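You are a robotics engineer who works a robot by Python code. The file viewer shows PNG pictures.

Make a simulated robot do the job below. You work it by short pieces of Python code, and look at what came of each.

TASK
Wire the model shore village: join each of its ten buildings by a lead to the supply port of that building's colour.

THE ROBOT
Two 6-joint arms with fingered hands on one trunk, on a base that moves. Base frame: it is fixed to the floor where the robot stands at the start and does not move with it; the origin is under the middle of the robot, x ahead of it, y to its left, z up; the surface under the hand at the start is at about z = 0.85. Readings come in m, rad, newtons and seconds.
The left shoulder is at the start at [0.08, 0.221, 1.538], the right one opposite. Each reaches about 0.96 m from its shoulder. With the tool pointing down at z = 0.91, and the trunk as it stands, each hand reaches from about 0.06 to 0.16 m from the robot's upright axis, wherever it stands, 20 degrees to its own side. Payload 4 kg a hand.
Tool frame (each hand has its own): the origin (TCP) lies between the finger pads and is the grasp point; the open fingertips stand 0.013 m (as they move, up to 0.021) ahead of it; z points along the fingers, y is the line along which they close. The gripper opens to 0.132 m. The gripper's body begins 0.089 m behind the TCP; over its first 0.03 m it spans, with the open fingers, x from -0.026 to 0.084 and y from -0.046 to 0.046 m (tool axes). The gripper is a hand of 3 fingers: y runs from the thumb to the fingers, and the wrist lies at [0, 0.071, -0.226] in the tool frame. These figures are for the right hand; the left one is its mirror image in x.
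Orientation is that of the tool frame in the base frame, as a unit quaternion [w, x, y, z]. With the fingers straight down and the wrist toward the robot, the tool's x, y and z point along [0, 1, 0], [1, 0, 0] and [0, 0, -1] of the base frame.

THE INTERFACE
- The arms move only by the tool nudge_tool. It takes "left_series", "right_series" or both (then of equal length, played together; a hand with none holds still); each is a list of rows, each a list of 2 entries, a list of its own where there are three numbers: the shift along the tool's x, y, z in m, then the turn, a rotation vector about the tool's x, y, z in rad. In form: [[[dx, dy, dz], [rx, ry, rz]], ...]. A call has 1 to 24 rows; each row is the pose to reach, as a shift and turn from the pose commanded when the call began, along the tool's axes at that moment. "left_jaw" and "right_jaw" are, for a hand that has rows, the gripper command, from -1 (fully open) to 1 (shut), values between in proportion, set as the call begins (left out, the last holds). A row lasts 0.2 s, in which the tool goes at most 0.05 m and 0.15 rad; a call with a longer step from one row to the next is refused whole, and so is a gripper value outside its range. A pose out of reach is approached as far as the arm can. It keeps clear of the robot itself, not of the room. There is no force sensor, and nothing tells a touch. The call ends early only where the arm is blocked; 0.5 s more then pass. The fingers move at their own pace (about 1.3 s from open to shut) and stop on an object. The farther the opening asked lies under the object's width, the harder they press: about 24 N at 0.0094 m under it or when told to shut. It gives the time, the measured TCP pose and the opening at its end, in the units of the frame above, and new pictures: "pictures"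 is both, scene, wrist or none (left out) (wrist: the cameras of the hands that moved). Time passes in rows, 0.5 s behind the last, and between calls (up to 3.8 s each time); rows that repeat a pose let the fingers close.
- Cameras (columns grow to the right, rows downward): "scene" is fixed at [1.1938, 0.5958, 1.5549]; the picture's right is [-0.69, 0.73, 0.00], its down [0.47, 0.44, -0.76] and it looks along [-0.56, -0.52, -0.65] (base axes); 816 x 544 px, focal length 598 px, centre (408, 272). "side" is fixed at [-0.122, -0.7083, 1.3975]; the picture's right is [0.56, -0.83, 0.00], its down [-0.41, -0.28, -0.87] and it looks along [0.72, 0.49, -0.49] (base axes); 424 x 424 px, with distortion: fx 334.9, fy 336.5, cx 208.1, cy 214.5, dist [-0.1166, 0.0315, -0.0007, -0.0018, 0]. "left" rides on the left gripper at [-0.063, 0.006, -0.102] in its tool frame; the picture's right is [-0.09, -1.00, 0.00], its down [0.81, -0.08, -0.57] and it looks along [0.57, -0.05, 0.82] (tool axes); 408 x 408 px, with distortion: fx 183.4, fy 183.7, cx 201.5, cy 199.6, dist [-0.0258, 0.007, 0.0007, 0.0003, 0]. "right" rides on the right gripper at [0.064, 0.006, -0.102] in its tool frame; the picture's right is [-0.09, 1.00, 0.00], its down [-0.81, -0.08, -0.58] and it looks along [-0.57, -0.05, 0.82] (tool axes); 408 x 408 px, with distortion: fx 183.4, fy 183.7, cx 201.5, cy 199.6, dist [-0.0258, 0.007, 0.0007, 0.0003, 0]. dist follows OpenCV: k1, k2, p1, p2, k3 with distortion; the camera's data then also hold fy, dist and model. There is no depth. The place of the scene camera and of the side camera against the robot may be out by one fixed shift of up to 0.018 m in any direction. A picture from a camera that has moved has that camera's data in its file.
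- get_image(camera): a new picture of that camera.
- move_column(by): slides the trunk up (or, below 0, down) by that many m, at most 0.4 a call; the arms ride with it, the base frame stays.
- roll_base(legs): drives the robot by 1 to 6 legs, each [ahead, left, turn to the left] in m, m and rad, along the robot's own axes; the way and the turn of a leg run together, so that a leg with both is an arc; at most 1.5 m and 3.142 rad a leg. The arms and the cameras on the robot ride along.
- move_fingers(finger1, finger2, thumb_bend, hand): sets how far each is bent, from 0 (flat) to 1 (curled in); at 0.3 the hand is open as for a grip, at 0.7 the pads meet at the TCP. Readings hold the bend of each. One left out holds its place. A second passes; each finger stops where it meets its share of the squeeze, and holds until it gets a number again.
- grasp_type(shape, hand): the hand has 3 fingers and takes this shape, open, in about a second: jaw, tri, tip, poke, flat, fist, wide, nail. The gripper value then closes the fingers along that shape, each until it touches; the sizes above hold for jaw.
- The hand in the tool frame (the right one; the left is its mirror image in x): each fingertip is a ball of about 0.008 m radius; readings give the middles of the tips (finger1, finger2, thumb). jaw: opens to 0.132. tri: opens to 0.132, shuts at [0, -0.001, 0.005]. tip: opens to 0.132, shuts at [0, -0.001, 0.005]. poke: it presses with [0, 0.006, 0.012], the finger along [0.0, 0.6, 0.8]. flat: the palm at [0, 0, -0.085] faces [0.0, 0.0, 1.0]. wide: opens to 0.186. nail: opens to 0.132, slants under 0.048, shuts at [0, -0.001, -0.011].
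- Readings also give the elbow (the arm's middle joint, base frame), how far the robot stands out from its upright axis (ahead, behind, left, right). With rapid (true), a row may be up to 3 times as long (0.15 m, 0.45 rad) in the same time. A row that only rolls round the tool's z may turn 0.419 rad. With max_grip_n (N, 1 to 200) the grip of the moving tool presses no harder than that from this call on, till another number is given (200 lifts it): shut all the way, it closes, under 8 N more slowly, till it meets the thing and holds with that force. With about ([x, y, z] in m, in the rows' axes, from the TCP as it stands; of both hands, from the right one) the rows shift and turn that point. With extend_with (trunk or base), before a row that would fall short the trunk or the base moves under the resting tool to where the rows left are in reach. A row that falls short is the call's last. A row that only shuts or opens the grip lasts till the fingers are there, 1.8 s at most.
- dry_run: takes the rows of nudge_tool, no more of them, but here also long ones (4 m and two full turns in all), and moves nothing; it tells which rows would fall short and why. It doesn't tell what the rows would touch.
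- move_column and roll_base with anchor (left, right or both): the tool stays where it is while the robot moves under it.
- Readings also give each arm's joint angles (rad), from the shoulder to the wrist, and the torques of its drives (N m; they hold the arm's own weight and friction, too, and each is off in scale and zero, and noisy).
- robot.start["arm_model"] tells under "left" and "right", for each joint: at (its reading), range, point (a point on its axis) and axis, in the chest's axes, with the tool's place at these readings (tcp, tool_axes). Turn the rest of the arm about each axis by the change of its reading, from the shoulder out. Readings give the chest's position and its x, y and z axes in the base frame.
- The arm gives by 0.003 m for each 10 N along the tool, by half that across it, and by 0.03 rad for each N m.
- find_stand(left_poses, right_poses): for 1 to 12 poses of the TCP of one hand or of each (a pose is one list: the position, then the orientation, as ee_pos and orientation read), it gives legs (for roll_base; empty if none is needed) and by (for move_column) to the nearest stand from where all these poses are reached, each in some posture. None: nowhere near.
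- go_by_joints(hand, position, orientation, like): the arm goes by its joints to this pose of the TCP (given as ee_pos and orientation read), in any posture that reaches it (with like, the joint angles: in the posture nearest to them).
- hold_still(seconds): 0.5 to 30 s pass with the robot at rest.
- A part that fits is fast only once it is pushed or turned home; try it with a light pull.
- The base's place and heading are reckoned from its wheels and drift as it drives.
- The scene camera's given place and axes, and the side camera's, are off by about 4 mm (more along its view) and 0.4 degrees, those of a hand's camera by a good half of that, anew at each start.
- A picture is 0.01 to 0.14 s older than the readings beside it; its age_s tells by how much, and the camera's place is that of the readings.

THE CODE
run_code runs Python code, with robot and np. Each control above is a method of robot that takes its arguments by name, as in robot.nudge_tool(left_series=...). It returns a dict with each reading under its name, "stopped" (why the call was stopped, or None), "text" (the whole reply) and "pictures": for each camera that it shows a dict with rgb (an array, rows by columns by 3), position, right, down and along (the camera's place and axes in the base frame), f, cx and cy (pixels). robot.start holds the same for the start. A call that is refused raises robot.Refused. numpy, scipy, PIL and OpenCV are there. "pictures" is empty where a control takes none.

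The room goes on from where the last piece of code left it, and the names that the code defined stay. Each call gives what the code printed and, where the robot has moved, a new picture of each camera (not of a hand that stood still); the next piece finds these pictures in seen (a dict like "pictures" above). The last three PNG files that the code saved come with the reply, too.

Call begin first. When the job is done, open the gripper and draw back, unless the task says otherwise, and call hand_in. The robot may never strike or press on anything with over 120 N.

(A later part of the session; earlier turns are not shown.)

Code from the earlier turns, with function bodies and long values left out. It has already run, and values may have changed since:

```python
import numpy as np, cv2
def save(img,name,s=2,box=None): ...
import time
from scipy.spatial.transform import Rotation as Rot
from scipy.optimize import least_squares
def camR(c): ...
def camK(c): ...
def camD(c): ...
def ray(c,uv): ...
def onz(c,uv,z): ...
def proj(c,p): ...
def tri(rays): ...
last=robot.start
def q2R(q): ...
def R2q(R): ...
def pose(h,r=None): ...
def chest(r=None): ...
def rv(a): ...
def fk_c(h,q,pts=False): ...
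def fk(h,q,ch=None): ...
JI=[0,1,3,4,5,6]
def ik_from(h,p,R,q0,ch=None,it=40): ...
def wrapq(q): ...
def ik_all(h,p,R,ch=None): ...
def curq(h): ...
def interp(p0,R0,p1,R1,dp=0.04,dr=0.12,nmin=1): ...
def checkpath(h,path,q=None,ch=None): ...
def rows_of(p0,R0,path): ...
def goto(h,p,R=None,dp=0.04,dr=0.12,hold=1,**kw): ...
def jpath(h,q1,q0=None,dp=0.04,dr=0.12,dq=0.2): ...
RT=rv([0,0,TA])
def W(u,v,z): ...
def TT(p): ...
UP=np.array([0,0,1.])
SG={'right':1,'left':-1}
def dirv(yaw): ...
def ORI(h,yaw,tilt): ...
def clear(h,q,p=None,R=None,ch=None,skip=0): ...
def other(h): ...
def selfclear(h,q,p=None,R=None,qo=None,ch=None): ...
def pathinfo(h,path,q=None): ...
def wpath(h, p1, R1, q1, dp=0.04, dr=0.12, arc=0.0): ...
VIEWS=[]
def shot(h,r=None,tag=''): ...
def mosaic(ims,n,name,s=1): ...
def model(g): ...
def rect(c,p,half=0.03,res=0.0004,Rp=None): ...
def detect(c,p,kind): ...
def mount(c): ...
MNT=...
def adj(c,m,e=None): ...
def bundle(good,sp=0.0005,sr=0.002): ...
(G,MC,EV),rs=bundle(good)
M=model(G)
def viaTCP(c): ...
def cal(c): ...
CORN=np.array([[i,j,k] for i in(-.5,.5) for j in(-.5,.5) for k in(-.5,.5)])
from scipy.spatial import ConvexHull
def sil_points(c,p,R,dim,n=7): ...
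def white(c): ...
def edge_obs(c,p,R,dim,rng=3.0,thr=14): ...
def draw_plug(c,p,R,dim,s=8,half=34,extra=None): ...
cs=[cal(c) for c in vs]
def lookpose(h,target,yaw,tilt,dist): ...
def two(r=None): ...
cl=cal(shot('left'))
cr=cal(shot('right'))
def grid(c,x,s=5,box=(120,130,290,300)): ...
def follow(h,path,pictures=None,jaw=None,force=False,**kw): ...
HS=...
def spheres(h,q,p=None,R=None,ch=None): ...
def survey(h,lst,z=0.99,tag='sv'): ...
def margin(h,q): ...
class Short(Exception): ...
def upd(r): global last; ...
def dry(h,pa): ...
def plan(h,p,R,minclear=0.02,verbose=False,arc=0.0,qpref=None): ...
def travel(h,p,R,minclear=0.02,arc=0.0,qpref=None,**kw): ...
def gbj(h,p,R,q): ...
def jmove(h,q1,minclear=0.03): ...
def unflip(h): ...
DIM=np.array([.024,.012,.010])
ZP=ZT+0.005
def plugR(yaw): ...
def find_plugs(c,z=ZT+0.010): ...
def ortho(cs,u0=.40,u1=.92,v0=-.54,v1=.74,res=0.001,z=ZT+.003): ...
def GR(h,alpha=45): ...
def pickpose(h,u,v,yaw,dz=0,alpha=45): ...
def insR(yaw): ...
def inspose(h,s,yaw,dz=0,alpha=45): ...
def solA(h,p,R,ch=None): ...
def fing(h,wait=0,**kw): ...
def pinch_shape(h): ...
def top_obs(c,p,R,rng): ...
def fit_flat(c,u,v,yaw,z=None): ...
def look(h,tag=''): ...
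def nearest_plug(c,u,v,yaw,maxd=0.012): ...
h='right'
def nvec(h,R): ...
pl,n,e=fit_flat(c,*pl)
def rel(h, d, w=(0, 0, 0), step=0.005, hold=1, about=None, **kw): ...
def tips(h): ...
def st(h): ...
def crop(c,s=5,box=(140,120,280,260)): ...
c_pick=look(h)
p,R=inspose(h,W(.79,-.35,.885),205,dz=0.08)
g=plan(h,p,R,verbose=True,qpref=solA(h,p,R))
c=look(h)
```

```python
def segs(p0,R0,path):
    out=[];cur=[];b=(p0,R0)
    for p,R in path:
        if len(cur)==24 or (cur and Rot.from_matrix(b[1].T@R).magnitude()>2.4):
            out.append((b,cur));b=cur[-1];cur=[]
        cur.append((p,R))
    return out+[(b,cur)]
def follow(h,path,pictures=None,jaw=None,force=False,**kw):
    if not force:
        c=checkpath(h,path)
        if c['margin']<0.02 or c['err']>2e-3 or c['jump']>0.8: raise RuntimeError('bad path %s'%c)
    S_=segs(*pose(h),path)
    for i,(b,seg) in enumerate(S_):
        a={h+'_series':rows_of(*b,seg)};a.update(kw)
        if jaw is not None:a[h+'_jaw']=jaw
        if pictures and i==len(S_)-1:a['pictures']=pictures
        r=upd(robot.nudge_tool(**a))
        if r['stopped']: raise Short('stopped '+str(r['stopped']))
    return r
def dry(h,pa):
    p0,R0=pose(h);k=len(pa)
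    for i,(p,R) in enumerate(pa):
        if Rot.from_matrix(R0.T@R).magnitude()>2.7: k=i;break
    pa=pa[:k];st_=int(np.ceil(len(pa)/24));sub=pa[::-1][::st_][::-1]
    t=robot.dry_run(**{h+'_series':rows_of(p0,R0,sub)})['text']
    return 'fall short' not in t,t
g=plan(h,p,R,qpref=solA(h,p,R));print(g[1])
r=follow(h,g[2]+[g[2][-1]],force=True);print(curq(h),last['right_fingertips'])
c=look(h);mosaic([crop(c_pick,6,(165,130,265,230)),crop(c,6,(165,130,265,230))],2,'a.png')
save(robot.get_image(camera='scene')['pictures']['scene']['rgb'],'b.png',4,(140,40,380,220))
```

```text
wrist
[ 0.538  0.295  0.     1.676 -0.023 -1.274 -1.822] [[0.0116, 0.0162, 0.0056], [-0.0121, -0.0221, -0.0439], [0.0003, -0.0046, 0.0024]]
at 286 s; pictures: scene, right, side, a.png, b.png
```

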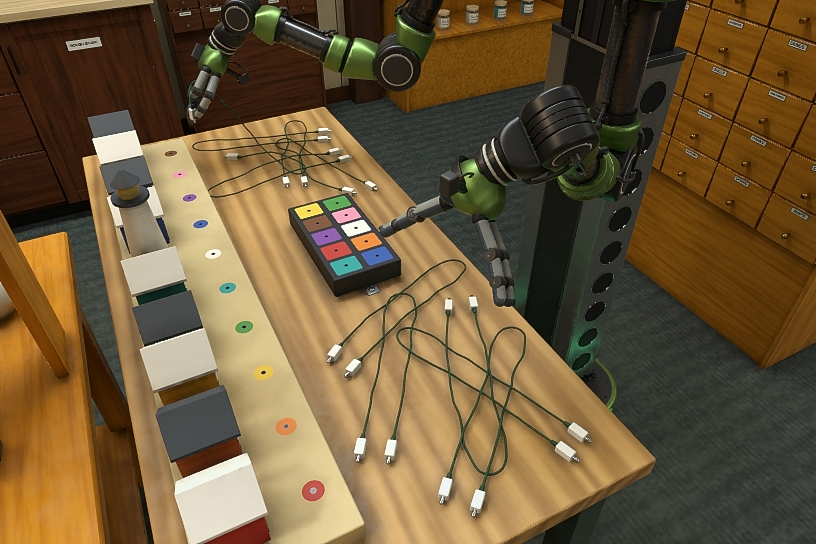

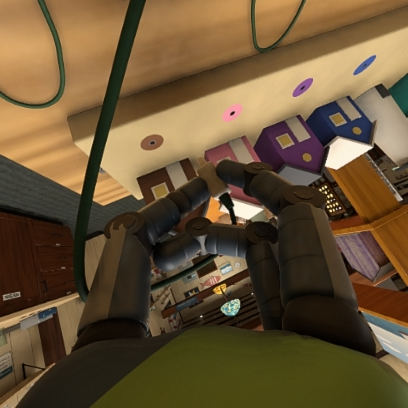

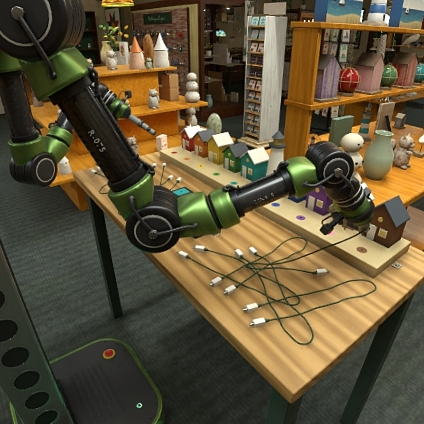

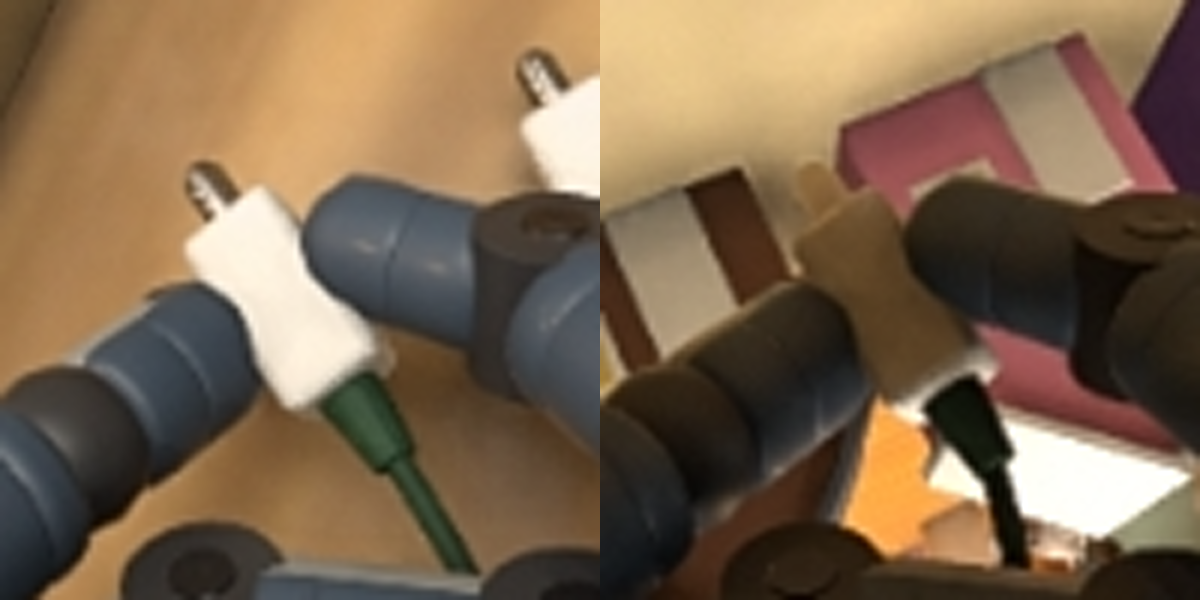

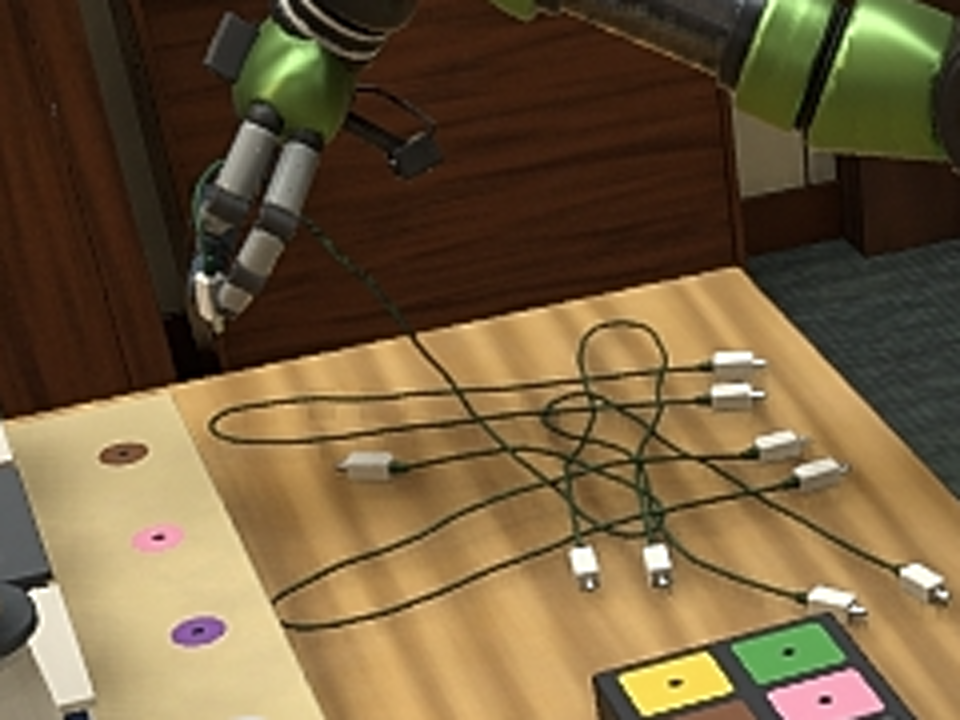

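```python
def seg_clear(S_,a,b):
    d=b-a;t=np.clip(((S_[:,:3]-a)@d)/(d@d),0,1);return (np.linalg.norm(a+t[:,None]*d-S_[:,:3],axis=1)-S_[:,3])
def observer(ho,X,m_dir,dists=(0.15,0.18,0.22),elevs=(18,28,38),azs=(50,70,90,110),verbose=False,qh=None,ph=None):
    hh=other(ho);qh=curq(hh) if qh is None else qh;Sh=spheres(hh,qh,*(ph or pose(hh)));t,Rm=MNT[ho];best=[];q0=curq(ho)
    a0=np.arctan2(m_dir[1],m_dir[0])
    for dist in dists:
      for el in elevs:
        for az in [a*s for a in azs for s in(1,-1)]:
            e=np.radians(el);a=a0+np.radians(az);v=np.array([np.cos(e)*np.cos(a),np.cos(e)*np.sin(a),np.sin(e)]);cam=X+v*dist
            ct=TT(cam)
            if ct[0]>0.89 or (ct[1]-TT(X)[1])*SG[ho]>0.03: continue
            if seg_clear(Sh[3:],cam,X).min()<0.004: continue
            for upang in(15,35):
              for roll in(-40,0,40,140,180,220):
                # target 'upang' above the optical axis in the picture
                zc=-v;dn=UP-zc*(UP@zc);dn/=np.linalg.norm(dn);dn=rv(zc*np.radians(roll))@dn;xc=np.cross(dn,zc)
                Rc=np.stack([xc,dn,zc],1)@rv([-np.radians(upang),0,0]);R=Rc@Rm.T;p=cam-R@t
                wr=p+R@np.array([0,.071,-.226]);c_,Rc_=chest();sh=c_+Rc_@np.array([.074,-.221*SG[ho],0])
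                if np.linalg.norm(wr-sh)>0.705: continue
                S_=HS.copy();S_[:,0]*=SG[ho];S_[:3,:3]=last[ho+'_fingertips'];S_[:,:3]=p+S_[:,:3]@R.T
                if S_[:,2].min()<0.92: continue
                if (np.linalg.norm(S_[:,None,:3]-Sh[None,:,:3],axis=2)-S_[:,None,3]-Sh[None,:,3]).min()<0.025: continue
                q,err=ik_from(ho,p,R,q0,it=25)
                if err>1e-3 or q[5]>-0.15: continue
                mg=margin(ho,q)
                if mg<0.12: continue
                cl=clear(ho,q,p,R)[0];sc_=selfclear(ho,q,p,R,qh)
                if cl<0.025 or sc_<0.025: continue
                cost=dist/0.15/abs(np.sin(np.radians(az)))+el/60+0.08*np.abs(q-q0).max()+(0.3 if abs(az)==90 else 0)+0.01/min(cl,sc_,0.06)
                best.append((cost,p,R,(dist,el,az,upang,roll,round(mg,2),cl,sc_)))
    best.sort(key=lambda a:a[0])
    if verbose:
        for b in best[:5]: print(round(b[0],2),b[3])
    return best
p,R=inspose(h,M['Bbrown'],205,dz=0.03);goto(h,p,R,dp=0.015)
upd(robot.grasp_type(shape='jaw',hand='left'));fing('left',finger1=.68,finger2=.68,thumb_bend=.66,wait=1)
t0=time.time();B=observer('left',M['Bbrown']+UP*.01,dirv(205),dists=(0.15,0.18,0.22,0.26),verbose=True);print(time.time()-t0)
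```

```text
2.77 (0.26, 38, -70, 35, 180, 0.79, 0.0603, 0.079)
2.79 (0.26, 38, -70, 35, 220, 0.66, 0.0558, 0.078)
2.82 (0.26, 38, -70, 35, 140, 0.83, 0.0776, 0.045)
3.09 (0.26, 28, -50, 15, 220, 0.62, 0.0638, 0.046)
0.47684788703918457
at 291 s; pictures: scene, right, left, side
```

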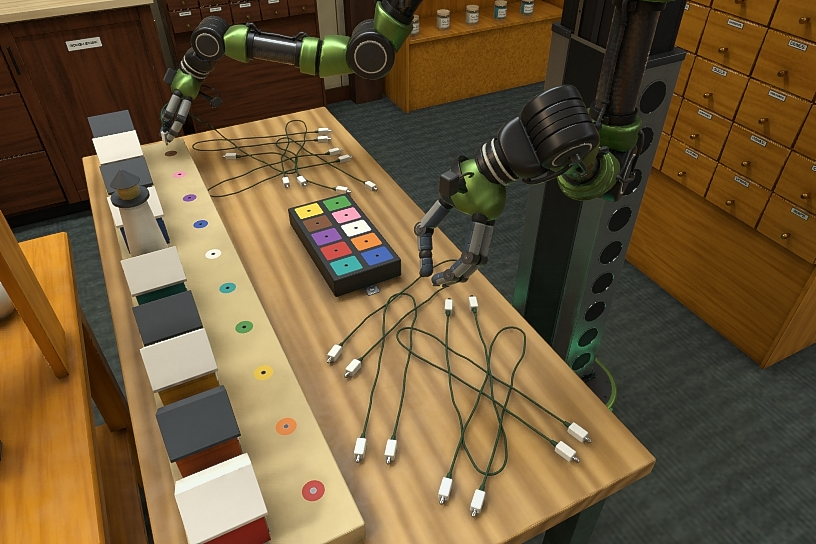

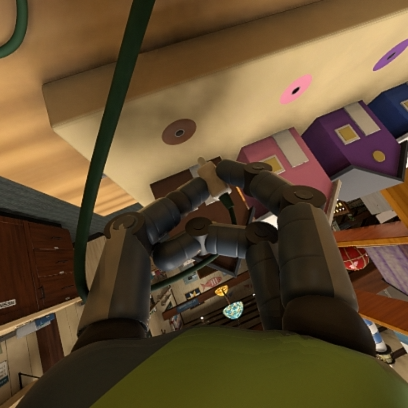

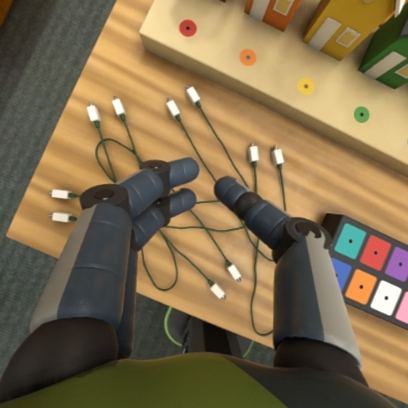

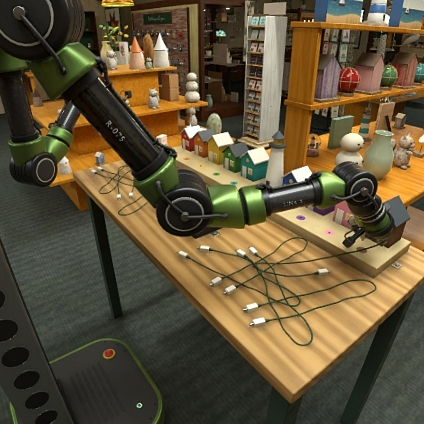

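```python
def observer(ho,X,m_dir,dists=(0.15,0.18,0.21,0.25),elevs=(18,28,38),azs=(45,60,75,90,110),verbose=False,qh=None,ph=None,zmin=0.93):
    hh=other(ho);qh=curq(hh) if qh is None else qh;Sh=spheres(hh,qh,*(ph or pose(hh)));t,Rm=MNT[ho];best=[];q0=curq(ho)
    a0=np.arctan2(m_dir[1],m_dir[0]);c_,Rc_=chest();sh=c_+Rc_@np.array([.074,-.221*SG[ho],0])
    for dist in dists:
      for el in elevs:
        for az in [a*s for a in azs for s in(1,-1)]:
            e=np.radians(el);a=a0+np.radians(az);v=np.array([np.cos(e)*np.cos(a),np.cos(e)*np.sin(a),np.sin(e)]);cam=X+v*dist
            ct=TT(cam)
            if ct[0]>0.89 or (ct[1]-TT(X)[1])*SG[ho]>0.03: continue
            if seg_clear(Sh[3:],cam,X).min()<0.003: continue
            for upang in(-20,0,18,35):
              for roll in range(0,360,30):
                zc=-v;dn=UP-zc*(UP@zc);dn/=np.linalg.norm(dn);dn=rv(zc*np.radians(roll))@dn;xc=np.cross(dn,zc)
                Rc=np.stack([xc,dn,zc],1)@rv([-np.radians(upang),0,0]);R=Rc@Rm.T;p=cam-R@t
                wr=p+R@np.array([0,.071,-.226])
                if np.linalg.norm(wr-sh)>0.705: continue
                S_=HS.copy();S_[:,0]*=SG[ho];S_[:3,:3]=last[ho+'_fingertips'];S_[:,:3]=p+S_[:,:3]@R.T
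                if (S_[:,2]-S_[:,3]).min()<zmin: continue
                if (np.linalg.norm(S_[:,None,:3]-Sh[None,:,:3],axis=2)-S_[:,None,3]-Sh[None,:,3]).min()<0.025: continue
                q,err=ik_from(ho,p,R,q0,it=25)
                if err>1e-3 or q[5]>-0.25: continue
                mg=margin(ho,q)
                if mg<0.12: continue
                cl=clear(ho,q,p,R)[0];sc_=selfclear(ho,q,p,R,qh)
                if cl<0.025 or sc_<0.025: continue
                cost=dist/0.15/abs(np.sin(np.radians(az)))+el/60+0.08*np.abs(q-q0).max()+0.01/min(cl,sc_,0.06)
                best.append((cost,p,R,(dist,el,az,upang,roll,round(mg,2),cl,sc_),q))
    best.sort(key=lambda a:a[0])
    if verbose:
        for b in best[:5]: print(round(b[0],2),b[3])
    return best
upd(robot.grasp_type(shape='jaw',hand='left'));fing('left',finger1=.42,finger2=.42,thumb_bend=.42,wait=1)
B=observer('left',M['Bbrown']+UP*.01,dirv(205),verbose=True)
travel('left',W(.66,.15,1.08),ORI('left',-60,45))
travel('left',B[0][1],B[0][2],minclear=0.02)
cl=look('left');cr=look('right')
def zoom(c,X,s=8,half=45):
    uv=np.round(proj(c,X)).astype(int);Mx=np.array([[s,0,-(uv[0]-half)*s],[0,s,-(uv[1]-half)*s]],float)
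    return cv2.warpAffine(c['rgb'],Mx,(2*half*s,2*half*s),flags=cv2.INTER_CUBIC)
X=M['Bbrown']+UP*.025;mosaic([zoom(cr,X,7,55),zoom(cl,X,11,35)],2,'a.png')
```

```text
Traceback (most recent call last):
  File "code34", line 35, in <module>
    travel('left',W(.66,.15,1.08),ORI('left',-60,45))
    ~~~~~~^^^^^^^^^^^^^^^^^^^^^^^^^^^^^^^^^^^^^^^^^^^
  File "code21", line 38, in travel
    _,n,pa,i=plan(h,p,R,minclear,arc=arc,qpref=qpref)
             ~~~~^^^^^^^^^^^^^^^^^^^^^^^^^^^^^^^^^^^^
  File "code21", line 36, in plan
    raise RuntimeError('no path: '+str(inf))
RuntimeError: no path: [('slerp', 12, {'margin': -0.161, 'jump': 0.064, 'err': 0.0, 'q': array([ 0.0007,  0.2259,  0.    ,  1.9979,  1.263 , -2.1683,  1.0244]), 'clear': (0.1426, 'table', 14), 'self': 0.309})]
at 294 s; pictures: scene, left, side
```

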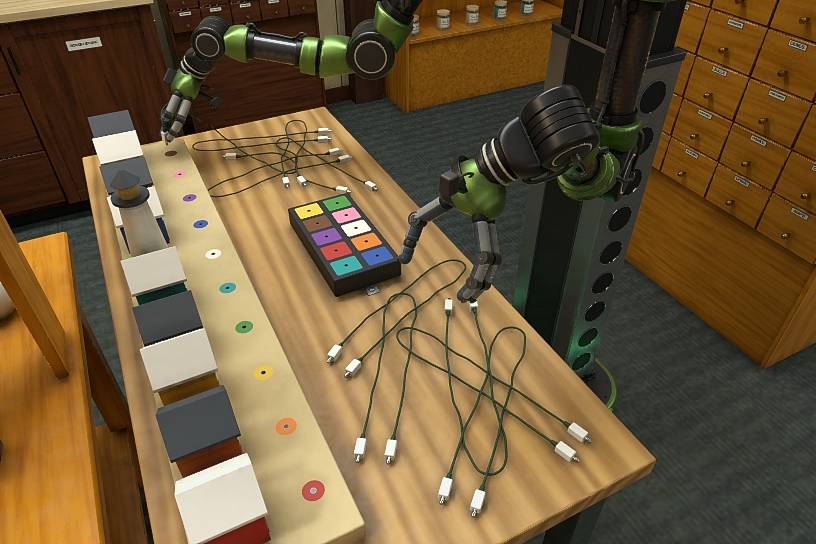

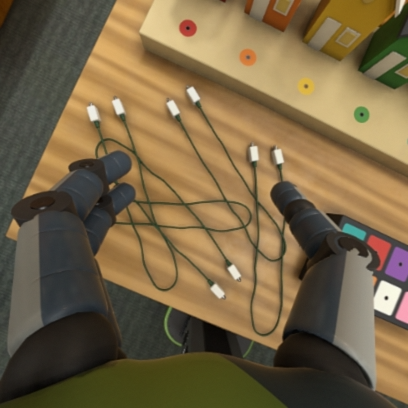

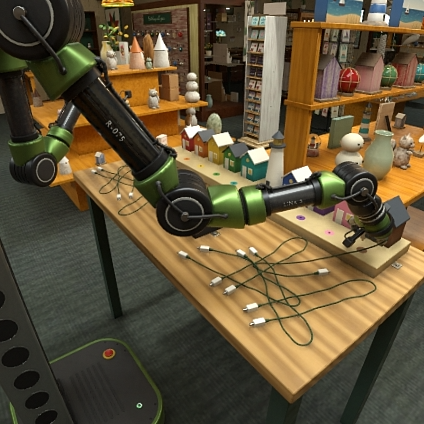

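```python
def rectim(c,p,Rp,half=0.028,res=0.00007):
    im,U,V=rect(c,p,half,res,Rp);im=im.copy();n=im.shape[0]//2
    for k in range(-int(half*1000),int(half*1000)+1):
        o=n-int(round(k*.001/res));L=14 if k%5==0 else 5
        cv2.line(im,(n-L,o),(n+L,o),(255,0,0),1);cv2.line(im,(o,n-L),(o,n+L),(255,0,0),1)
    return im
cc=[c for c in VIEWS if c['hand']=='right' and 262<c['t']<268.5];c=cal(cc[-3]);x,n,e=fit_flat(c,*pl)
i1=rectim(c,W(x[0],x[1],ZP),plugR(x[2]))
c=cs[1];d=detect(c,M['Bbrown'],'B');i2=rectim(c,onz(c,d[0],M['Bbrown'][2]),RT)
mosaic([i1,i2],2,'a.png')
```

```text
at 294 s; pictures: a.png
```

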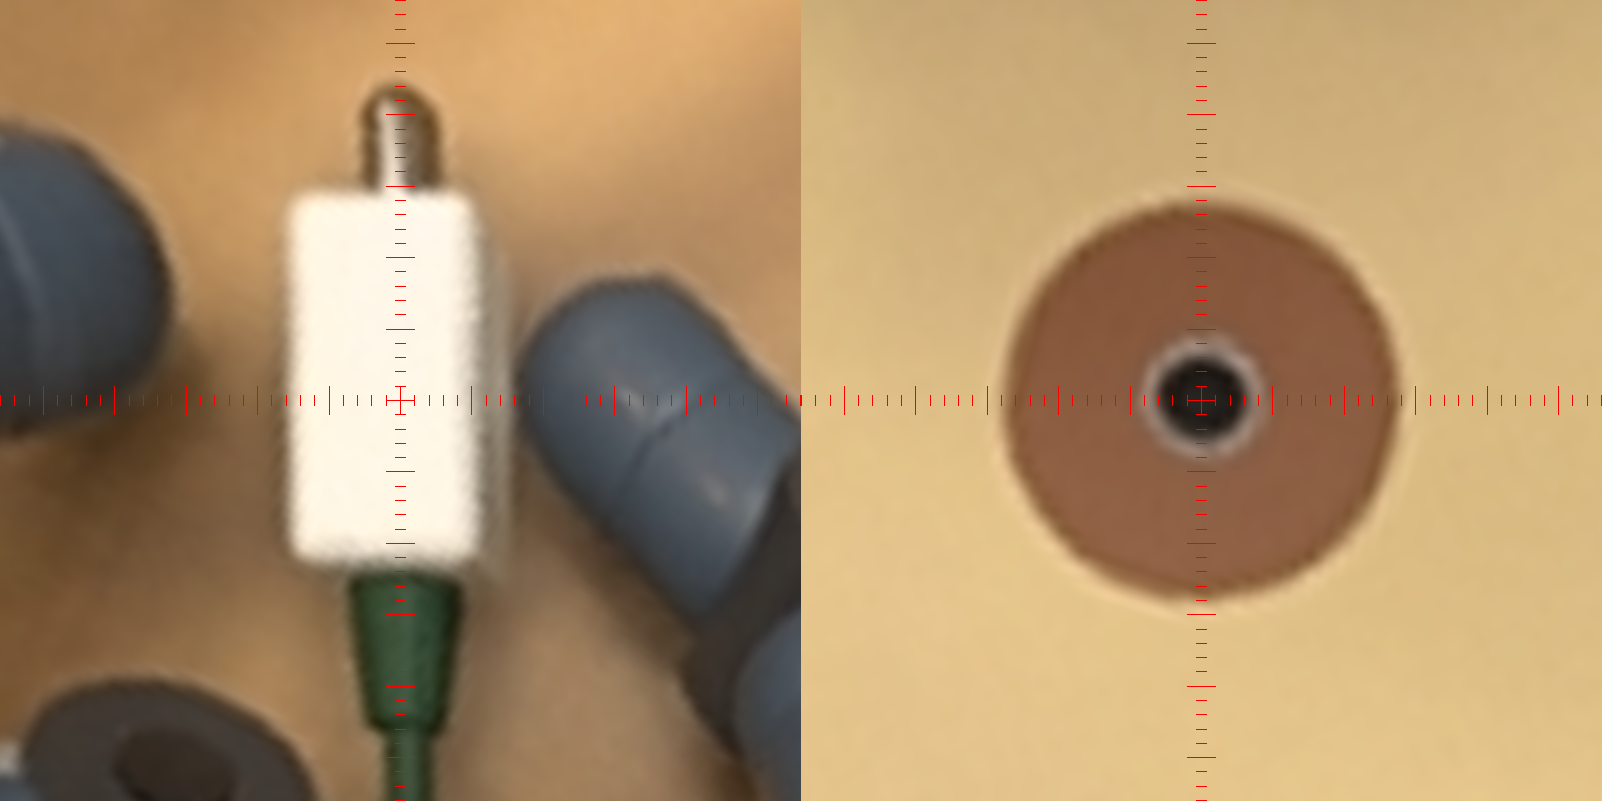

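```python
RB=0.0139;PADH=(0.0237,0.0198);RPIN=0.0026;XT=0.022
def projN(c,X): return np.atleast_2d(proj(c,X))
def esearch(c,uv,nn,rng,thr=10):
    if 'f32' not in c: c['f32']=c['rgb'].astype(np.float32)
    s=np.arange(-rng-.75,rng+.76,.25);tt=np.stack([-nn[:,1],nn[:,0]],1);V=0
    for o in(-.6,0,.6):
        P_=(uv[:,None]+s[None,:,None]*nn[:,None]+o*tt[:,None]).astype(np.float32)
        V=V+cv2.remap(c['f32'],P_[...,0],P_[...,1],cv2.INTER_CUBIC,borderMode=cv2.BORDER_REPLICATE)/3
    g=np.linalg.norm(V[:,4:]-V[:,:-4],axis=2);sg=s[2:-2]
    pk=np.zeros_like(g,bool);pk[:,1:-1]=(g[:,1:-1]>=g[:,:-2])&(g[:,1:-1]>g[:,2:])
    sc_=np.where(pk,np.minimum(g,60)*np.exp(-sg**2/(2*(rng*.8)**2)),0);i=np.clip(sc_.argmax(1),1,g.shape[1]-2);k=np.arange(len(uv))
    den=g[k,i-1]-2*g[k,i]+g[k,i+1];off=np.clip(.5*(g[k,i-1]-g[k,i+1])/np.minimum(den,-1e-6),-1,1)
    ok=(sc_.max(1)>0)&(g[k,i]>thr)&(uv>3).all(1)&(uv<np.array(c['rgb'].shape[1::-1])-4).all(1)
    return uv+nn*(sg[i]+off*.25)[:,None],ok,g[k,i]
def caps(h,r=None):
    r=r or last;tp,tR=pose(h,r);s=SG[h];T=np.array(r[h+'_fingertips']);b=r[h+'_bend'];out=[]
    def chain(pts,rad): 
        for a,b_,rr in zip(pts,pts[1:],rad): out.append((tp+tR@np.array(a),tp+tR@np.array(b_),rr))
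    for i in(0,1):
        x=T[i][0]
        if b[i]>.9: chain([T[i],[x,-.004,-.031],[x,.03,-.04],[x,.036,-.095]],[.0085,.010,.011])
        else:
            w=np.clip((T[i][1]-.013)/.06,0,1.5)
            chain([T[i],T[i]+[0,.016-.014*w,-.012-.008*w],[x,.047+.015*w,-.037-.005*w],[x,.036,-.095]],[.008,.0105,.011])
    w=np.clip((-T[2][1]-.013)/.06,0,1.5)
    chain([T[2],T[2]+[0,-.0105+.015*w,-.016-.004*w],[0,T[2][1]-.027+.042*w,-.04-.005*w],[0,-.025,-.09]],[.008,.010,.011])
    return out
def occluded(c,X,CP,grow=0.0008,behind=0.004):
    o=c['position'];D=X-o;L=np.linalg.norm(D,axis=1);D=D/L[:,None];m=np.zeros(len(X),bool)
    for a,b,r in CP:
        for t in np.linspace(0,1,max(2,int(np.linalg.norm(b-a)/.004))):
            q=a+(b-a)*t-o;al=D@q;m|=(np.sqrt(np.maximum(q@q-al**2,0))<r+grow)&(al<L+behind)&(al>0)
    return m
def sock_pts(k):
    p=M[k]
    if k[0]=='B':
        a=np.linspace(0,2*np.pi,40,endpoint=False);N=np.stack([np.cos(a),np.sin(a),0*a],1);return p+N*RB,np.cross(UP,N)
    Rb=RT@rv([0,0,G[3]]);X=[];T=[]
    for s in(1,-1):
        for t in np.linspace(-.75,.75,10):
            X+=[[s*PADH[0],t*PADH[1],0],[t*PADH[0],s*PADH[1],0]];T+=[[0,1,0],[1,0,0]]
    return p+np.array(X)@Rb.T,np.array(T)@Rb.T
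def normals(c,X,T):
    uv=projN(c,X);d=projN(c,X+T*2e-4)-uv;d/=np.linalg.norm(d,axis=1)[:,None];return uv,np.stack([d[:,1],-d[:,0]],1)
def moved(c,e,about):
    c2=dict(c);E=rv(e[3:6]);c2['position']=about+e[:3]+E@(c['position']-about);c2['right'],c2['down'],c2['along']=(E@camR(c)).T;return c2
def refine_cam(c,CP,maxd=0.33,focus=None):
    X=[];T=[];w=[]
    for k,p in M.items():
        d=p-c['position'];L=np.linalg.norm(d)
        if L>maxd or d@c['along']/L<0.55 or -d[2]/L<0.16: continue
        x,t=sock_pts(k);X.append(x);T.append(t);w+=[1. if k==focus else .5]*len(x)
    if not X: return c,np.zeros(6),0
    X=np.vstack(X);T=np.vstack(T);w=np.array(w);m=~occluded(c,X,CP,.0015);X,T,w=X[m],T[m],w[m];e=np.zeros(6);ab=c['position'].copy()
    if len(X)<10: return c,e,0
    for rng in(3,2,1.25):
        c2=moved(c,e,ab);uv,nn=normals(c2,X,T);U,ok,g=esearch(c2,uv,nn,rng,12)
        if ok.sum()<10: return c,np.zeros(6),0
        f=lambda e:np.r_[((projN(moved(c,e,ab),X[ok])-U[ok])*nn[ok]).sum(1)*w[ok]/.35,e/np.array([.0007]*3+[.0015]*3)]
        e=least_squares(f,e,loss='cauchy',x_scale=[.001]*3+[.005]*3,f_scale=1.5).x
    return moved(c,e,ab),e,int(ok.sum())
def plug_pts(c,p,R,CP):
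    o=R.T@(c['position']-p);X=[];T=[];w=[];hd=DIM/2
    for ax in range(3):
        a,b=[i for i in range(3) if i!=ax]
        for sa in(1,-1):
            for sb in(1,-1):
                va=(sa*o[a]-hd[a])/np.linalg.norm(o);vb=(sb*o[b]-hd[b])/np.linalg.norm(o)
                if va<=0 and vb<=0: continue
                interior=va>0 and vb>0
                if interior and min(va,vb)<0.14: continue
                for t in np.arange(-hd[ax]+.0017,hd[ax]-.0012,.0009):
                    x=np.zeros(3);x[ax]=t;x[a]=sa*hd[a];x[b]=sb*hd[b]
                    if not interior: x[a]-=sa*.0001;x[b]-=sb*.0001
                    X.append(x);T.append(np.eye(3)[ax]);w.append(.6 if interior else 1)
    nb=len(X);ex=np.array([1.,0,0]);side=np.cross(ex,o);side/=np.linalg.norm(side)
    for s in(1,-1):
        for t in np.arange(.013,XT-RPIN,.0008): X.append(ex*t+s*side*RPIN);T.append(ex);w.append(1)
        for t in np.arange(.013,.0225,.0009): X.append(-ex*t+s*side*(.004-(t-.012)*.0013/.011));T.append(ex+s*side*.118);w.append(1)
    cs_=ex*(XT-RPIN);vd=(cs_-o)/np.linalg.norm(cs_-o);fw=ex-vd*(ex@vd);fw/=np.linalg.norm(fw)
    for a in np.linspace(-1.4,1.4,11): X.append(cs_+RPIN*(np.cos(a)*fw+np.sin(a)*side));T.append(-np.sin(a)*fw+np.cos(a)*side);w.append(1.3)
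    X=np.array(X);T=np.array(T);w=np.array(w);XW=p+X@R.T;m=~occluded(c,XW,CP,.0009,.006)
    own=[(p+R[:,0]*.014,p+R[:,0]*.0194,RPIN),(p-R[:,0]*.0155,p-R[:,0]*.022,.0036),(p-R[:,0]*.022,p-R[:,0]*.035,.002)]
    m[:nb]&=~occluded(c,XW[:nb],own,.0006,.012 )
    hv=ConvexHull(projN(c,p+(CORN*DIM)@R.T));uv=projN(c,XW[nb:]);m[nb:]&=(uv@hv.equations[:,:2].T+hv.equations[:,2]).max(1)>1.0
    return X[m],T[m],w[m]
def fit_plug(cams,p0,R0,CP,sp=(.002,.001,.0012),sr=(.05,.2,.05),piv=None,rngs=(3.5,2.5,2,1.25,1.25),zcut=None,x0=None):
    # x: shift in plug axes, turn in plug axes about the pinch point piv (plug frame)
    piv=np.array([0,0,.0025]) if piv is None else piv;x=np.zeros(6) if x0 is None else x0.copy()
    def ap(x):
        Rr=rv(x[3:]);return p0+R0@(x[:3]+piv-Rr@piv),R0@Rr
    for rng in rngs:
        p,R=ap(x);ob=[]
        for c in cams:
            X,T,w=plug_pts(c,p,R,CP)
            if zcut is not None: m=(p+X@R.T)[:,2]>zcut+.0007;X,T,w=X[m],T[m],w[m]
            if len(X)<4: continue
            uv,nn=normals(c,p+X@R.T,T@R.T);U,ok,g=esearch(c,uv,nn,rng,9);ob.append((c,X[ok],U[ok],nn[ok],w[ok]*np.clip(g[ok]/25,.5,1)))
        def f(x):
            p,R=ap(x);return np.concatenate([((projN(c,p+X@R.T)-U)*nn).sum(1)*w/.35 for c,X,U,nn,w in ob if len(X)]+[x/np.r_[sp,sr]])
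        s=least_squares(f,x,loss='soft_l1',x_scale=[.001]*3+[.05]*3);x=s.x
    return ap(x)+(dict(x=x,n=[len(o[1]) for o in ob],rms=float(np.sqrt(np.mean(np.minimum(s.fun[:-6]**2,9)))*.35),ob=ob,cost=s.cost),)
def overlay(c,p,R,CP,k=None,s=8,half=40,cen=None,gamma=.75):
    uv0=np.round(proj(c,p+R[:,0]*.008 if cen is None else cen)).astype(int);Mx=np.array([[s,0,-(uv0[0]-half)*s],[0,s,-(uv0[1]-half)*s]],float)
    im=cv2.warpAffine(c['rgb'],Mx,(2*half*s,2*half*s),flags=cv2.INTER_CUBIC);im=(255*(im/255.)**gamma).astype(np.uint8)
    def dots(X,col):
        for u_ in projN(c,X): cv2.circle(im,tuple(np.round(Mx@np.r_[u_,1]).astype(int).tolist()),1,col,-1)
    X,T,w=plug_pts(c,p,R,CP)
    if len(X): dots(p+X@R.T,(255,0,0))
    if k:
        dots(sock_pts(k)[0],(0,255,255));a=np.linspace(0,6.28,14,endpoint=False);dots(M[k]+.0031*np.stack([np.cos(a),np.sin(a),0*a],1),(0,255,255))
    return im
def nominal_plug(h,alpha=45):
    tp,tR=pose(h);T=np.array(last[h+'_fingertips']);mid=(T[0]+T[2])/2;n=T[0]-T[2];n/=np.linalg.norm(n)
    Gn=GR(h,alpha);y=n*np.sign(n@Gn[:,1]);x=Gn[:,0]-y*(y@Gn[:,0]);x/=np.linalg.norm(x);Rg=np.stack([x,y,np.cross(x,y)],1)
    return tp+tR@(mid-Rg[:,2]*.0025),tR@Rg
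def tilt_of(R): return np.degrees(TT(R[:,0])[:2])
h='right';CP=caps('right')+caps('left')
c=look(h);c2,e,n=refine_cam(c,CP,focus='Bbrown');print(e*1000,n)
p0,R0=nominal_plug(h);p,R,inf=fit_plug([c],p0,R0,caps(h));print(inf['x'],inf['n'],inf['rms'],tilt_of(R0),tilt_of(R),TT(p+R[:,0]*XT))
mosaic([overlay(c,p0,R0,caps(h),'Bbrown',7,55),overlay(c,p,R,caps(h),None,12,32)[:770,:770] if 0 else cv2.resize(overlay(c,p,R,caps(h),None,12,32),(770,770))],2,'a.png')
```

```text
[-0.8367 -0.9572 -0.0928 -0.4707  0.0892 -0.0886] 109
[-0.002  -0.0019  0.0013 -0.0755  0.0929  0.0334] [88] 0.39100928823054826 [ 1.618  -3.9182] [ 7.2398 -3.5222] [ 0.8619 -0.3641  0.9096]
at 294 s; pictures: a.png
```

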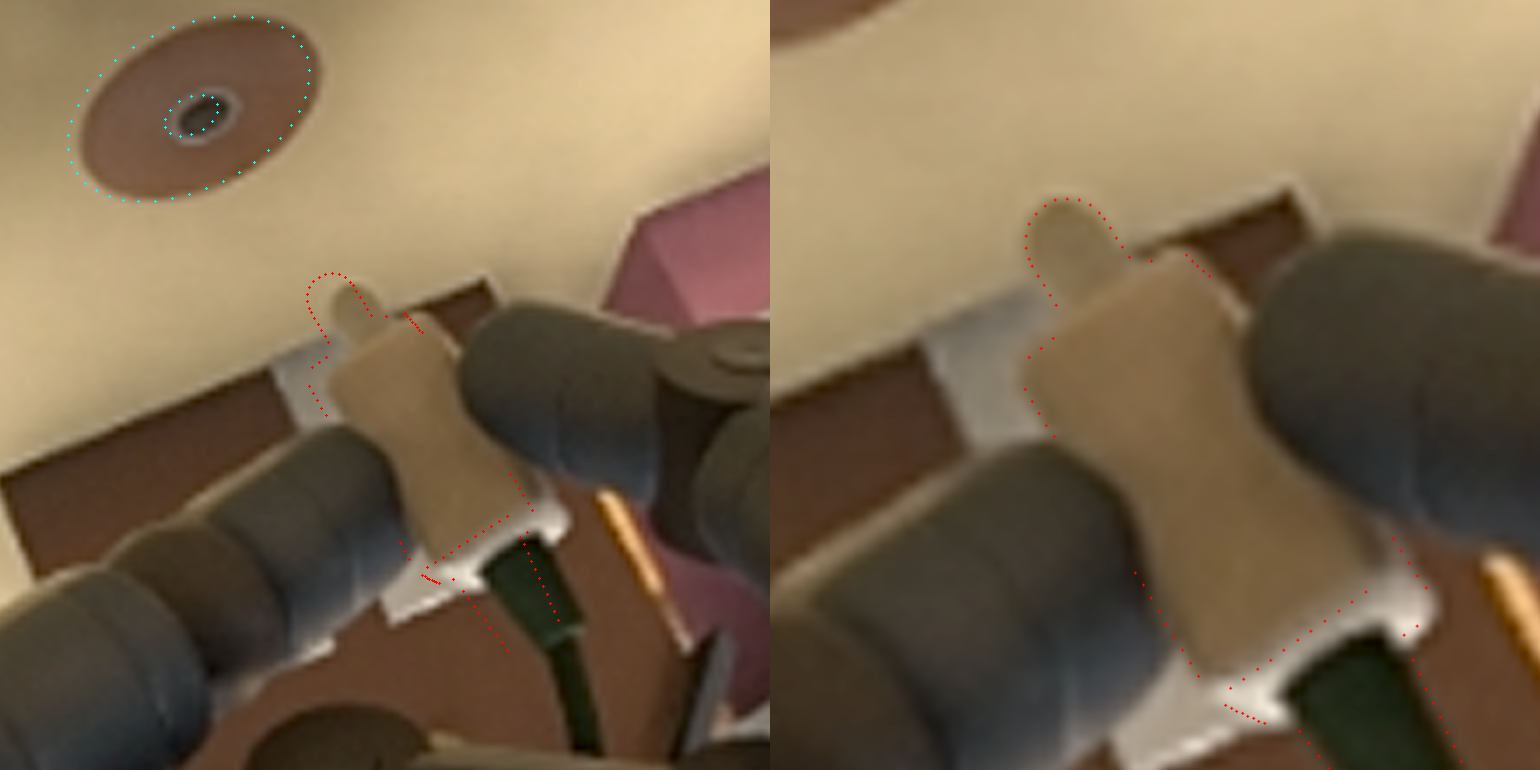

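```python
def to_cam(c,p,R): Rc=camR(c);return Rc.T@(p-c['position']),Rc.T@R
def from_cam(c,pr):Rc=camR(c);return c['position']+Rc@pr[0],Rc@pr[1]
GRIP=to_cam(c,p,R)
p_,R_=inspose(h,M['Bpurple'],205,dz=0.03);goto(h,p_,R_,dp=0.025)
p_,R_=inspose(h,M['Bpurple'],205,dz=0.018);goto(h,p_,R_,dp=0.01)
B=observer('left',M['Bpurple']+UP*.015,dirv(205),verbose=True,zmin=0.92)
```

```text
2.05 (0.18, 18, -110, 35, 30, 0.73, 0.0293, 0.033)
2.22 (0.21, 18, -110, 35, 30, 0.87, 0.0318, 0.05)
2.26 (0.18, 28, -110, 35, 30, 0.74, 0.0276, 0.025)
2.39 (0.21, 28, -110, 35, 30, 0.59, 0.0302, 0.041)
2.4 (0.21, 28, -75, 35, 300, 0.81, 0.0348, 0.033)
at 297 s; pictures: scene, right, side
```

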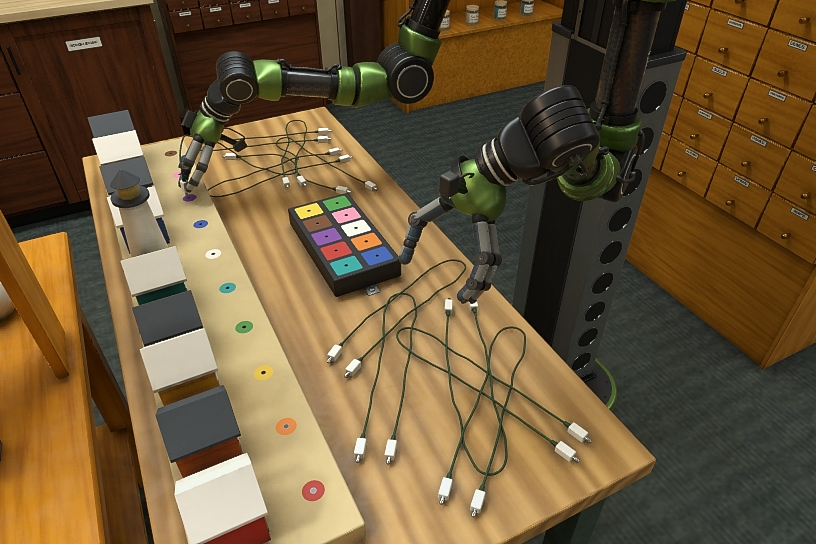

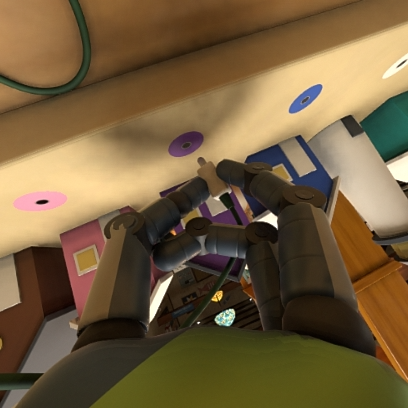

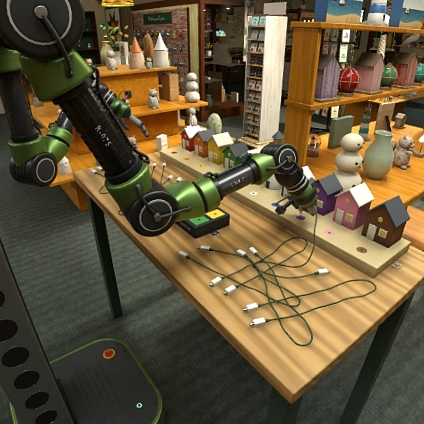

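```python
def travel2(h,p,R,minclear=0.02,qpref=None,ups=(0.06,0.12,0.03),**kw):
    try: return travel(h,p,R,minclear,qpref=qpref,**kw)
    except RuntimeError as e: err=e
    for up in ups:
      for back in(0,0.06):
        pv=np.array(p)+UP*up-W(back,0,0);q=solA(h,pv,R)
        if q is None or margin(h,q)<0.05: continue
        i=pathinfo(h,interp(pv,R,np.array(p),R,0.02),q)
        if i['clear'][0]<minclear or i['self']<0.012 or i['margin']<0.03: continue
        try: travel(h,pv,R,minclear,qpref=q)
        except RuntimeError as e: err=e;continue
        return goto(h,p,R,dp=0.025,**kw)
    raise err
b=B[1];travel2('left',b[1],b[2],qpref=b[4])
def stereo(h,k,grip,show=True,**kw):
    CP=caps('right')+caps('left')
    c,e1,n1=refine_cam(look(h),CP,focus=k);o,e2,n2=refine_cam(look(other(h)),CP,focus=k)
    p0,R0=from_cam(c,grip);p,R,inf=fit_plug([c,o],p0,R0,CP,**kw)
    print('cams',e1[:3]*1000,n1,e2[:3]*1000,n2,'fit',inf['x'],inf['n'],round(inf['rms'],2),'tilt',tilt_of(R),'tip',TT(p+R[:,0]*XT-M[k])*1000)
    if show: mosaic([overlay(c,p,R,CP,k,8,48),overlay(o,p,R,CP,k,12,32)],2,'a.png')
    return c,o,p,R
c,o,p,R=stereo('right','Bpurple',GRIP,sp=(.002,.001,.002))
```

```text
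cams [-0.6244  0.0842 -1.0601] 143 [-0.357   1.0681  0.2914] 40 fit [ 0.0009 -0.0002 -0.0003  0.0864  0.0472  0.0117] [83, 67] 0.45 tilt [ 9.4419 -2.8367] tip [ 3.2449  4.9371 10.9392]
at 305 s; pictures: scene, left, side, a.png
```

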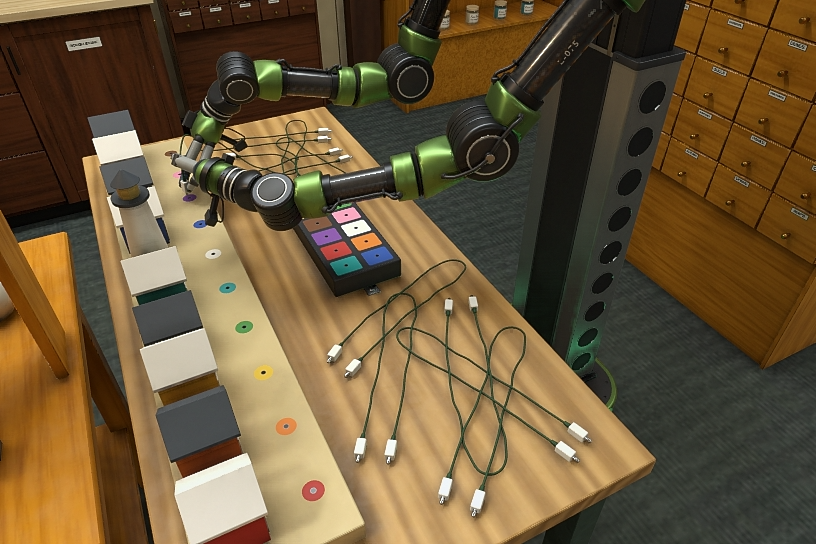

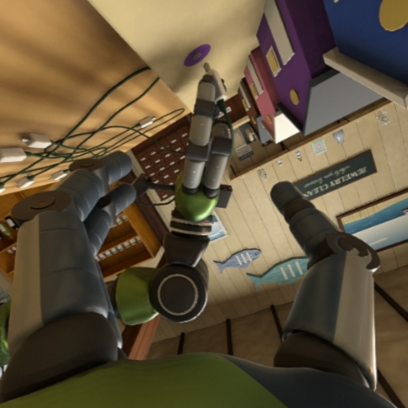

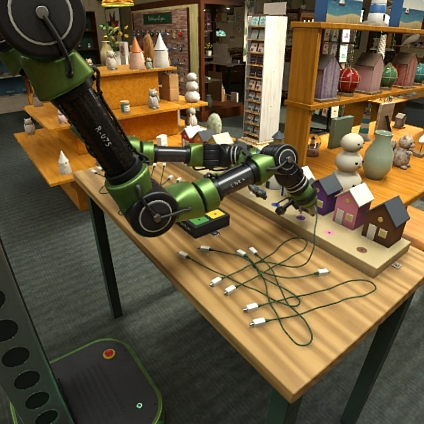

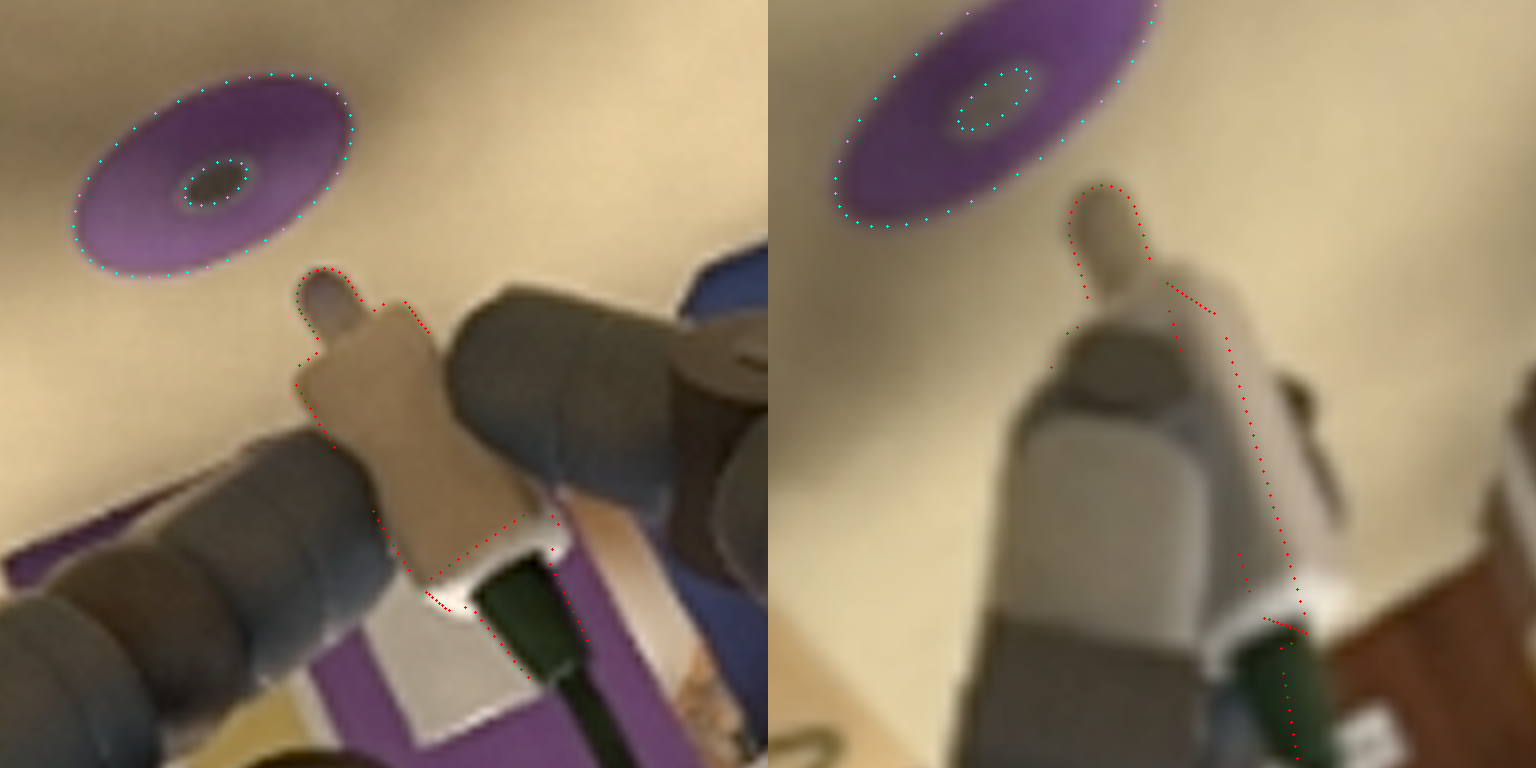

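```python
def score(cams,p,R,CP,zcut=None):
    tot=0;n=0
    for c in cams:
        X,T,w=plug_pts(c,p,R,CP)
        if zcut is not None: m=(p+X@R.T)[:,2]>zcut+.0007;X,T,w=X[m],T[m],w[m]
        if len(X)<4: continue
        uv,nn=normals(c,p+X@R.T,T@R.T);U,ok,g=esearch(c,uv,nn,1.5,7);d=((U-uv)*nn).sum(1)
        tot+=(ok*w*np.exp(-d**2/(2*.55**2))*np.clip(g/30,.4,1)).sum();n+=w.sum()
    return tot/max(n,1)
def fit_multi(cams,p0,R0,CP,pitches=(-.12,-.06,0,.06,.12),shifts=((0,0,0),(0,0,.002),(0,0,-.002)),verbose=False,**kw):
    res=[]
    for a in pitches:
        for s in shifts:
            p,R,inf=fit_plug(cams,p0,R0,CP,x0=np.r_[s,0,a,0],rngs=(2.5,1.75,1.25,1.25),**kw)
            sc_=score(cams,p,R,CP,kw.get('zcut'));pr=((inf['x']/np.r_[kw.get('sp',(.002,.001,.0012)),kw.get('sr',(.05,.2,.05))])**2).sum()
            inf['score']=sc_;res.append((sc_-0.003*pr,p,R,inf))
    res.sort(key=lambda a:-a[0])
    if verbose:
        for r_ in res[:6]: print(round(r_[0],3),r_[3]['x'],tilt_of(r_[2]))
    return res[0][1:]
CP=caps('right')+caps('left');p0,R0=from_cam(c,GRIP);t0=time.time()
p,R,inf=fit_multi([c,o],p0,R0,CP,verbose=True,sp=(.002,.001,.002));print(time.time()-t0,TT(p+R[:,0]*XT-M['Bpurple'])*1000)
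for dim in([.024,.012,.010],[.024,.013,.010],[.024,.012,.011],[.024,.013,.011],[.024,.012,.012],[.025,.013,.011]):
    DIM=np.array(dim);a=fit_plug([c,o],p,R,CP,sp=(.002,.001,.002),rngs=(2,1.25,1.25));print(dim,score([c,o],a[0],a[1],CP),a[2]['rms'],tilt_of(a[1]))
DIM=np.array([.024,.012,.010])
mosaic([overlay(c,p,R,CP,'Bpurple',8,48),overlay(o,p,R,CP,'Bpurple',12,32,cen=p)],2,'a.png')
```

```text
0.752 [ 0.0012  0.0005 -0.0029 -0.0185 -0.0737 -0.006 ] [ 2.7963 -4.8957]
0.751 [ 0.0012  0.0005 -0.003   0.0028 -0.0742 -0.0055] [ 2.7707 -4.8932]
0.749 [ 0.0012  0.0005 -0.003   0.0032 -0.0734 -0.0051] [ 2.8224 -4.8946]
0.712 [ 0.0012  0.0006 -0.0026 -0.0879 -0.061  -0.0059] [ 3.5011 -4.6911]
0.649 [-0.0002 -0.0003  0.0002  0.0541 -0.0308  0.0042] [ 5.2209 -4.2699]
0.643 [ 0.0009 -0.0001 -0.0003  0.067   0.0466  0.0123] [ 9.4201 -2.8586]
3.7237253189086914 [ 3.2402  4.8852 10.4355]
[0.024, 0.012, 0.01] 0.7587663658258031 0.3865423133066416 [ 2.7792 -4.9013]
[0.024, 0.013, 0.01] 0.7609953523772667 0.39101662953764554 [ 2.9161 -5.0089]
[0.024, 0.012, 0.011] 0.8204821952816752 0.2886973519961815 [ 3.2208 -4.7675]
[0.024, 0.013, 0.011] 0.8130062224552028 0.29362503539342716 [ 3.3577 -4.9532]
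[0.024, 0.012, 0.012] 0.8492549792050513 0.2717347143301142 [ 3.6468 -4.6302]
[0.025, 0.013, 0.011] 0.7470712909691679 0.4108199434239731 [ 3.1521 -5.0927]
at 305 s; pictures: a.png
```

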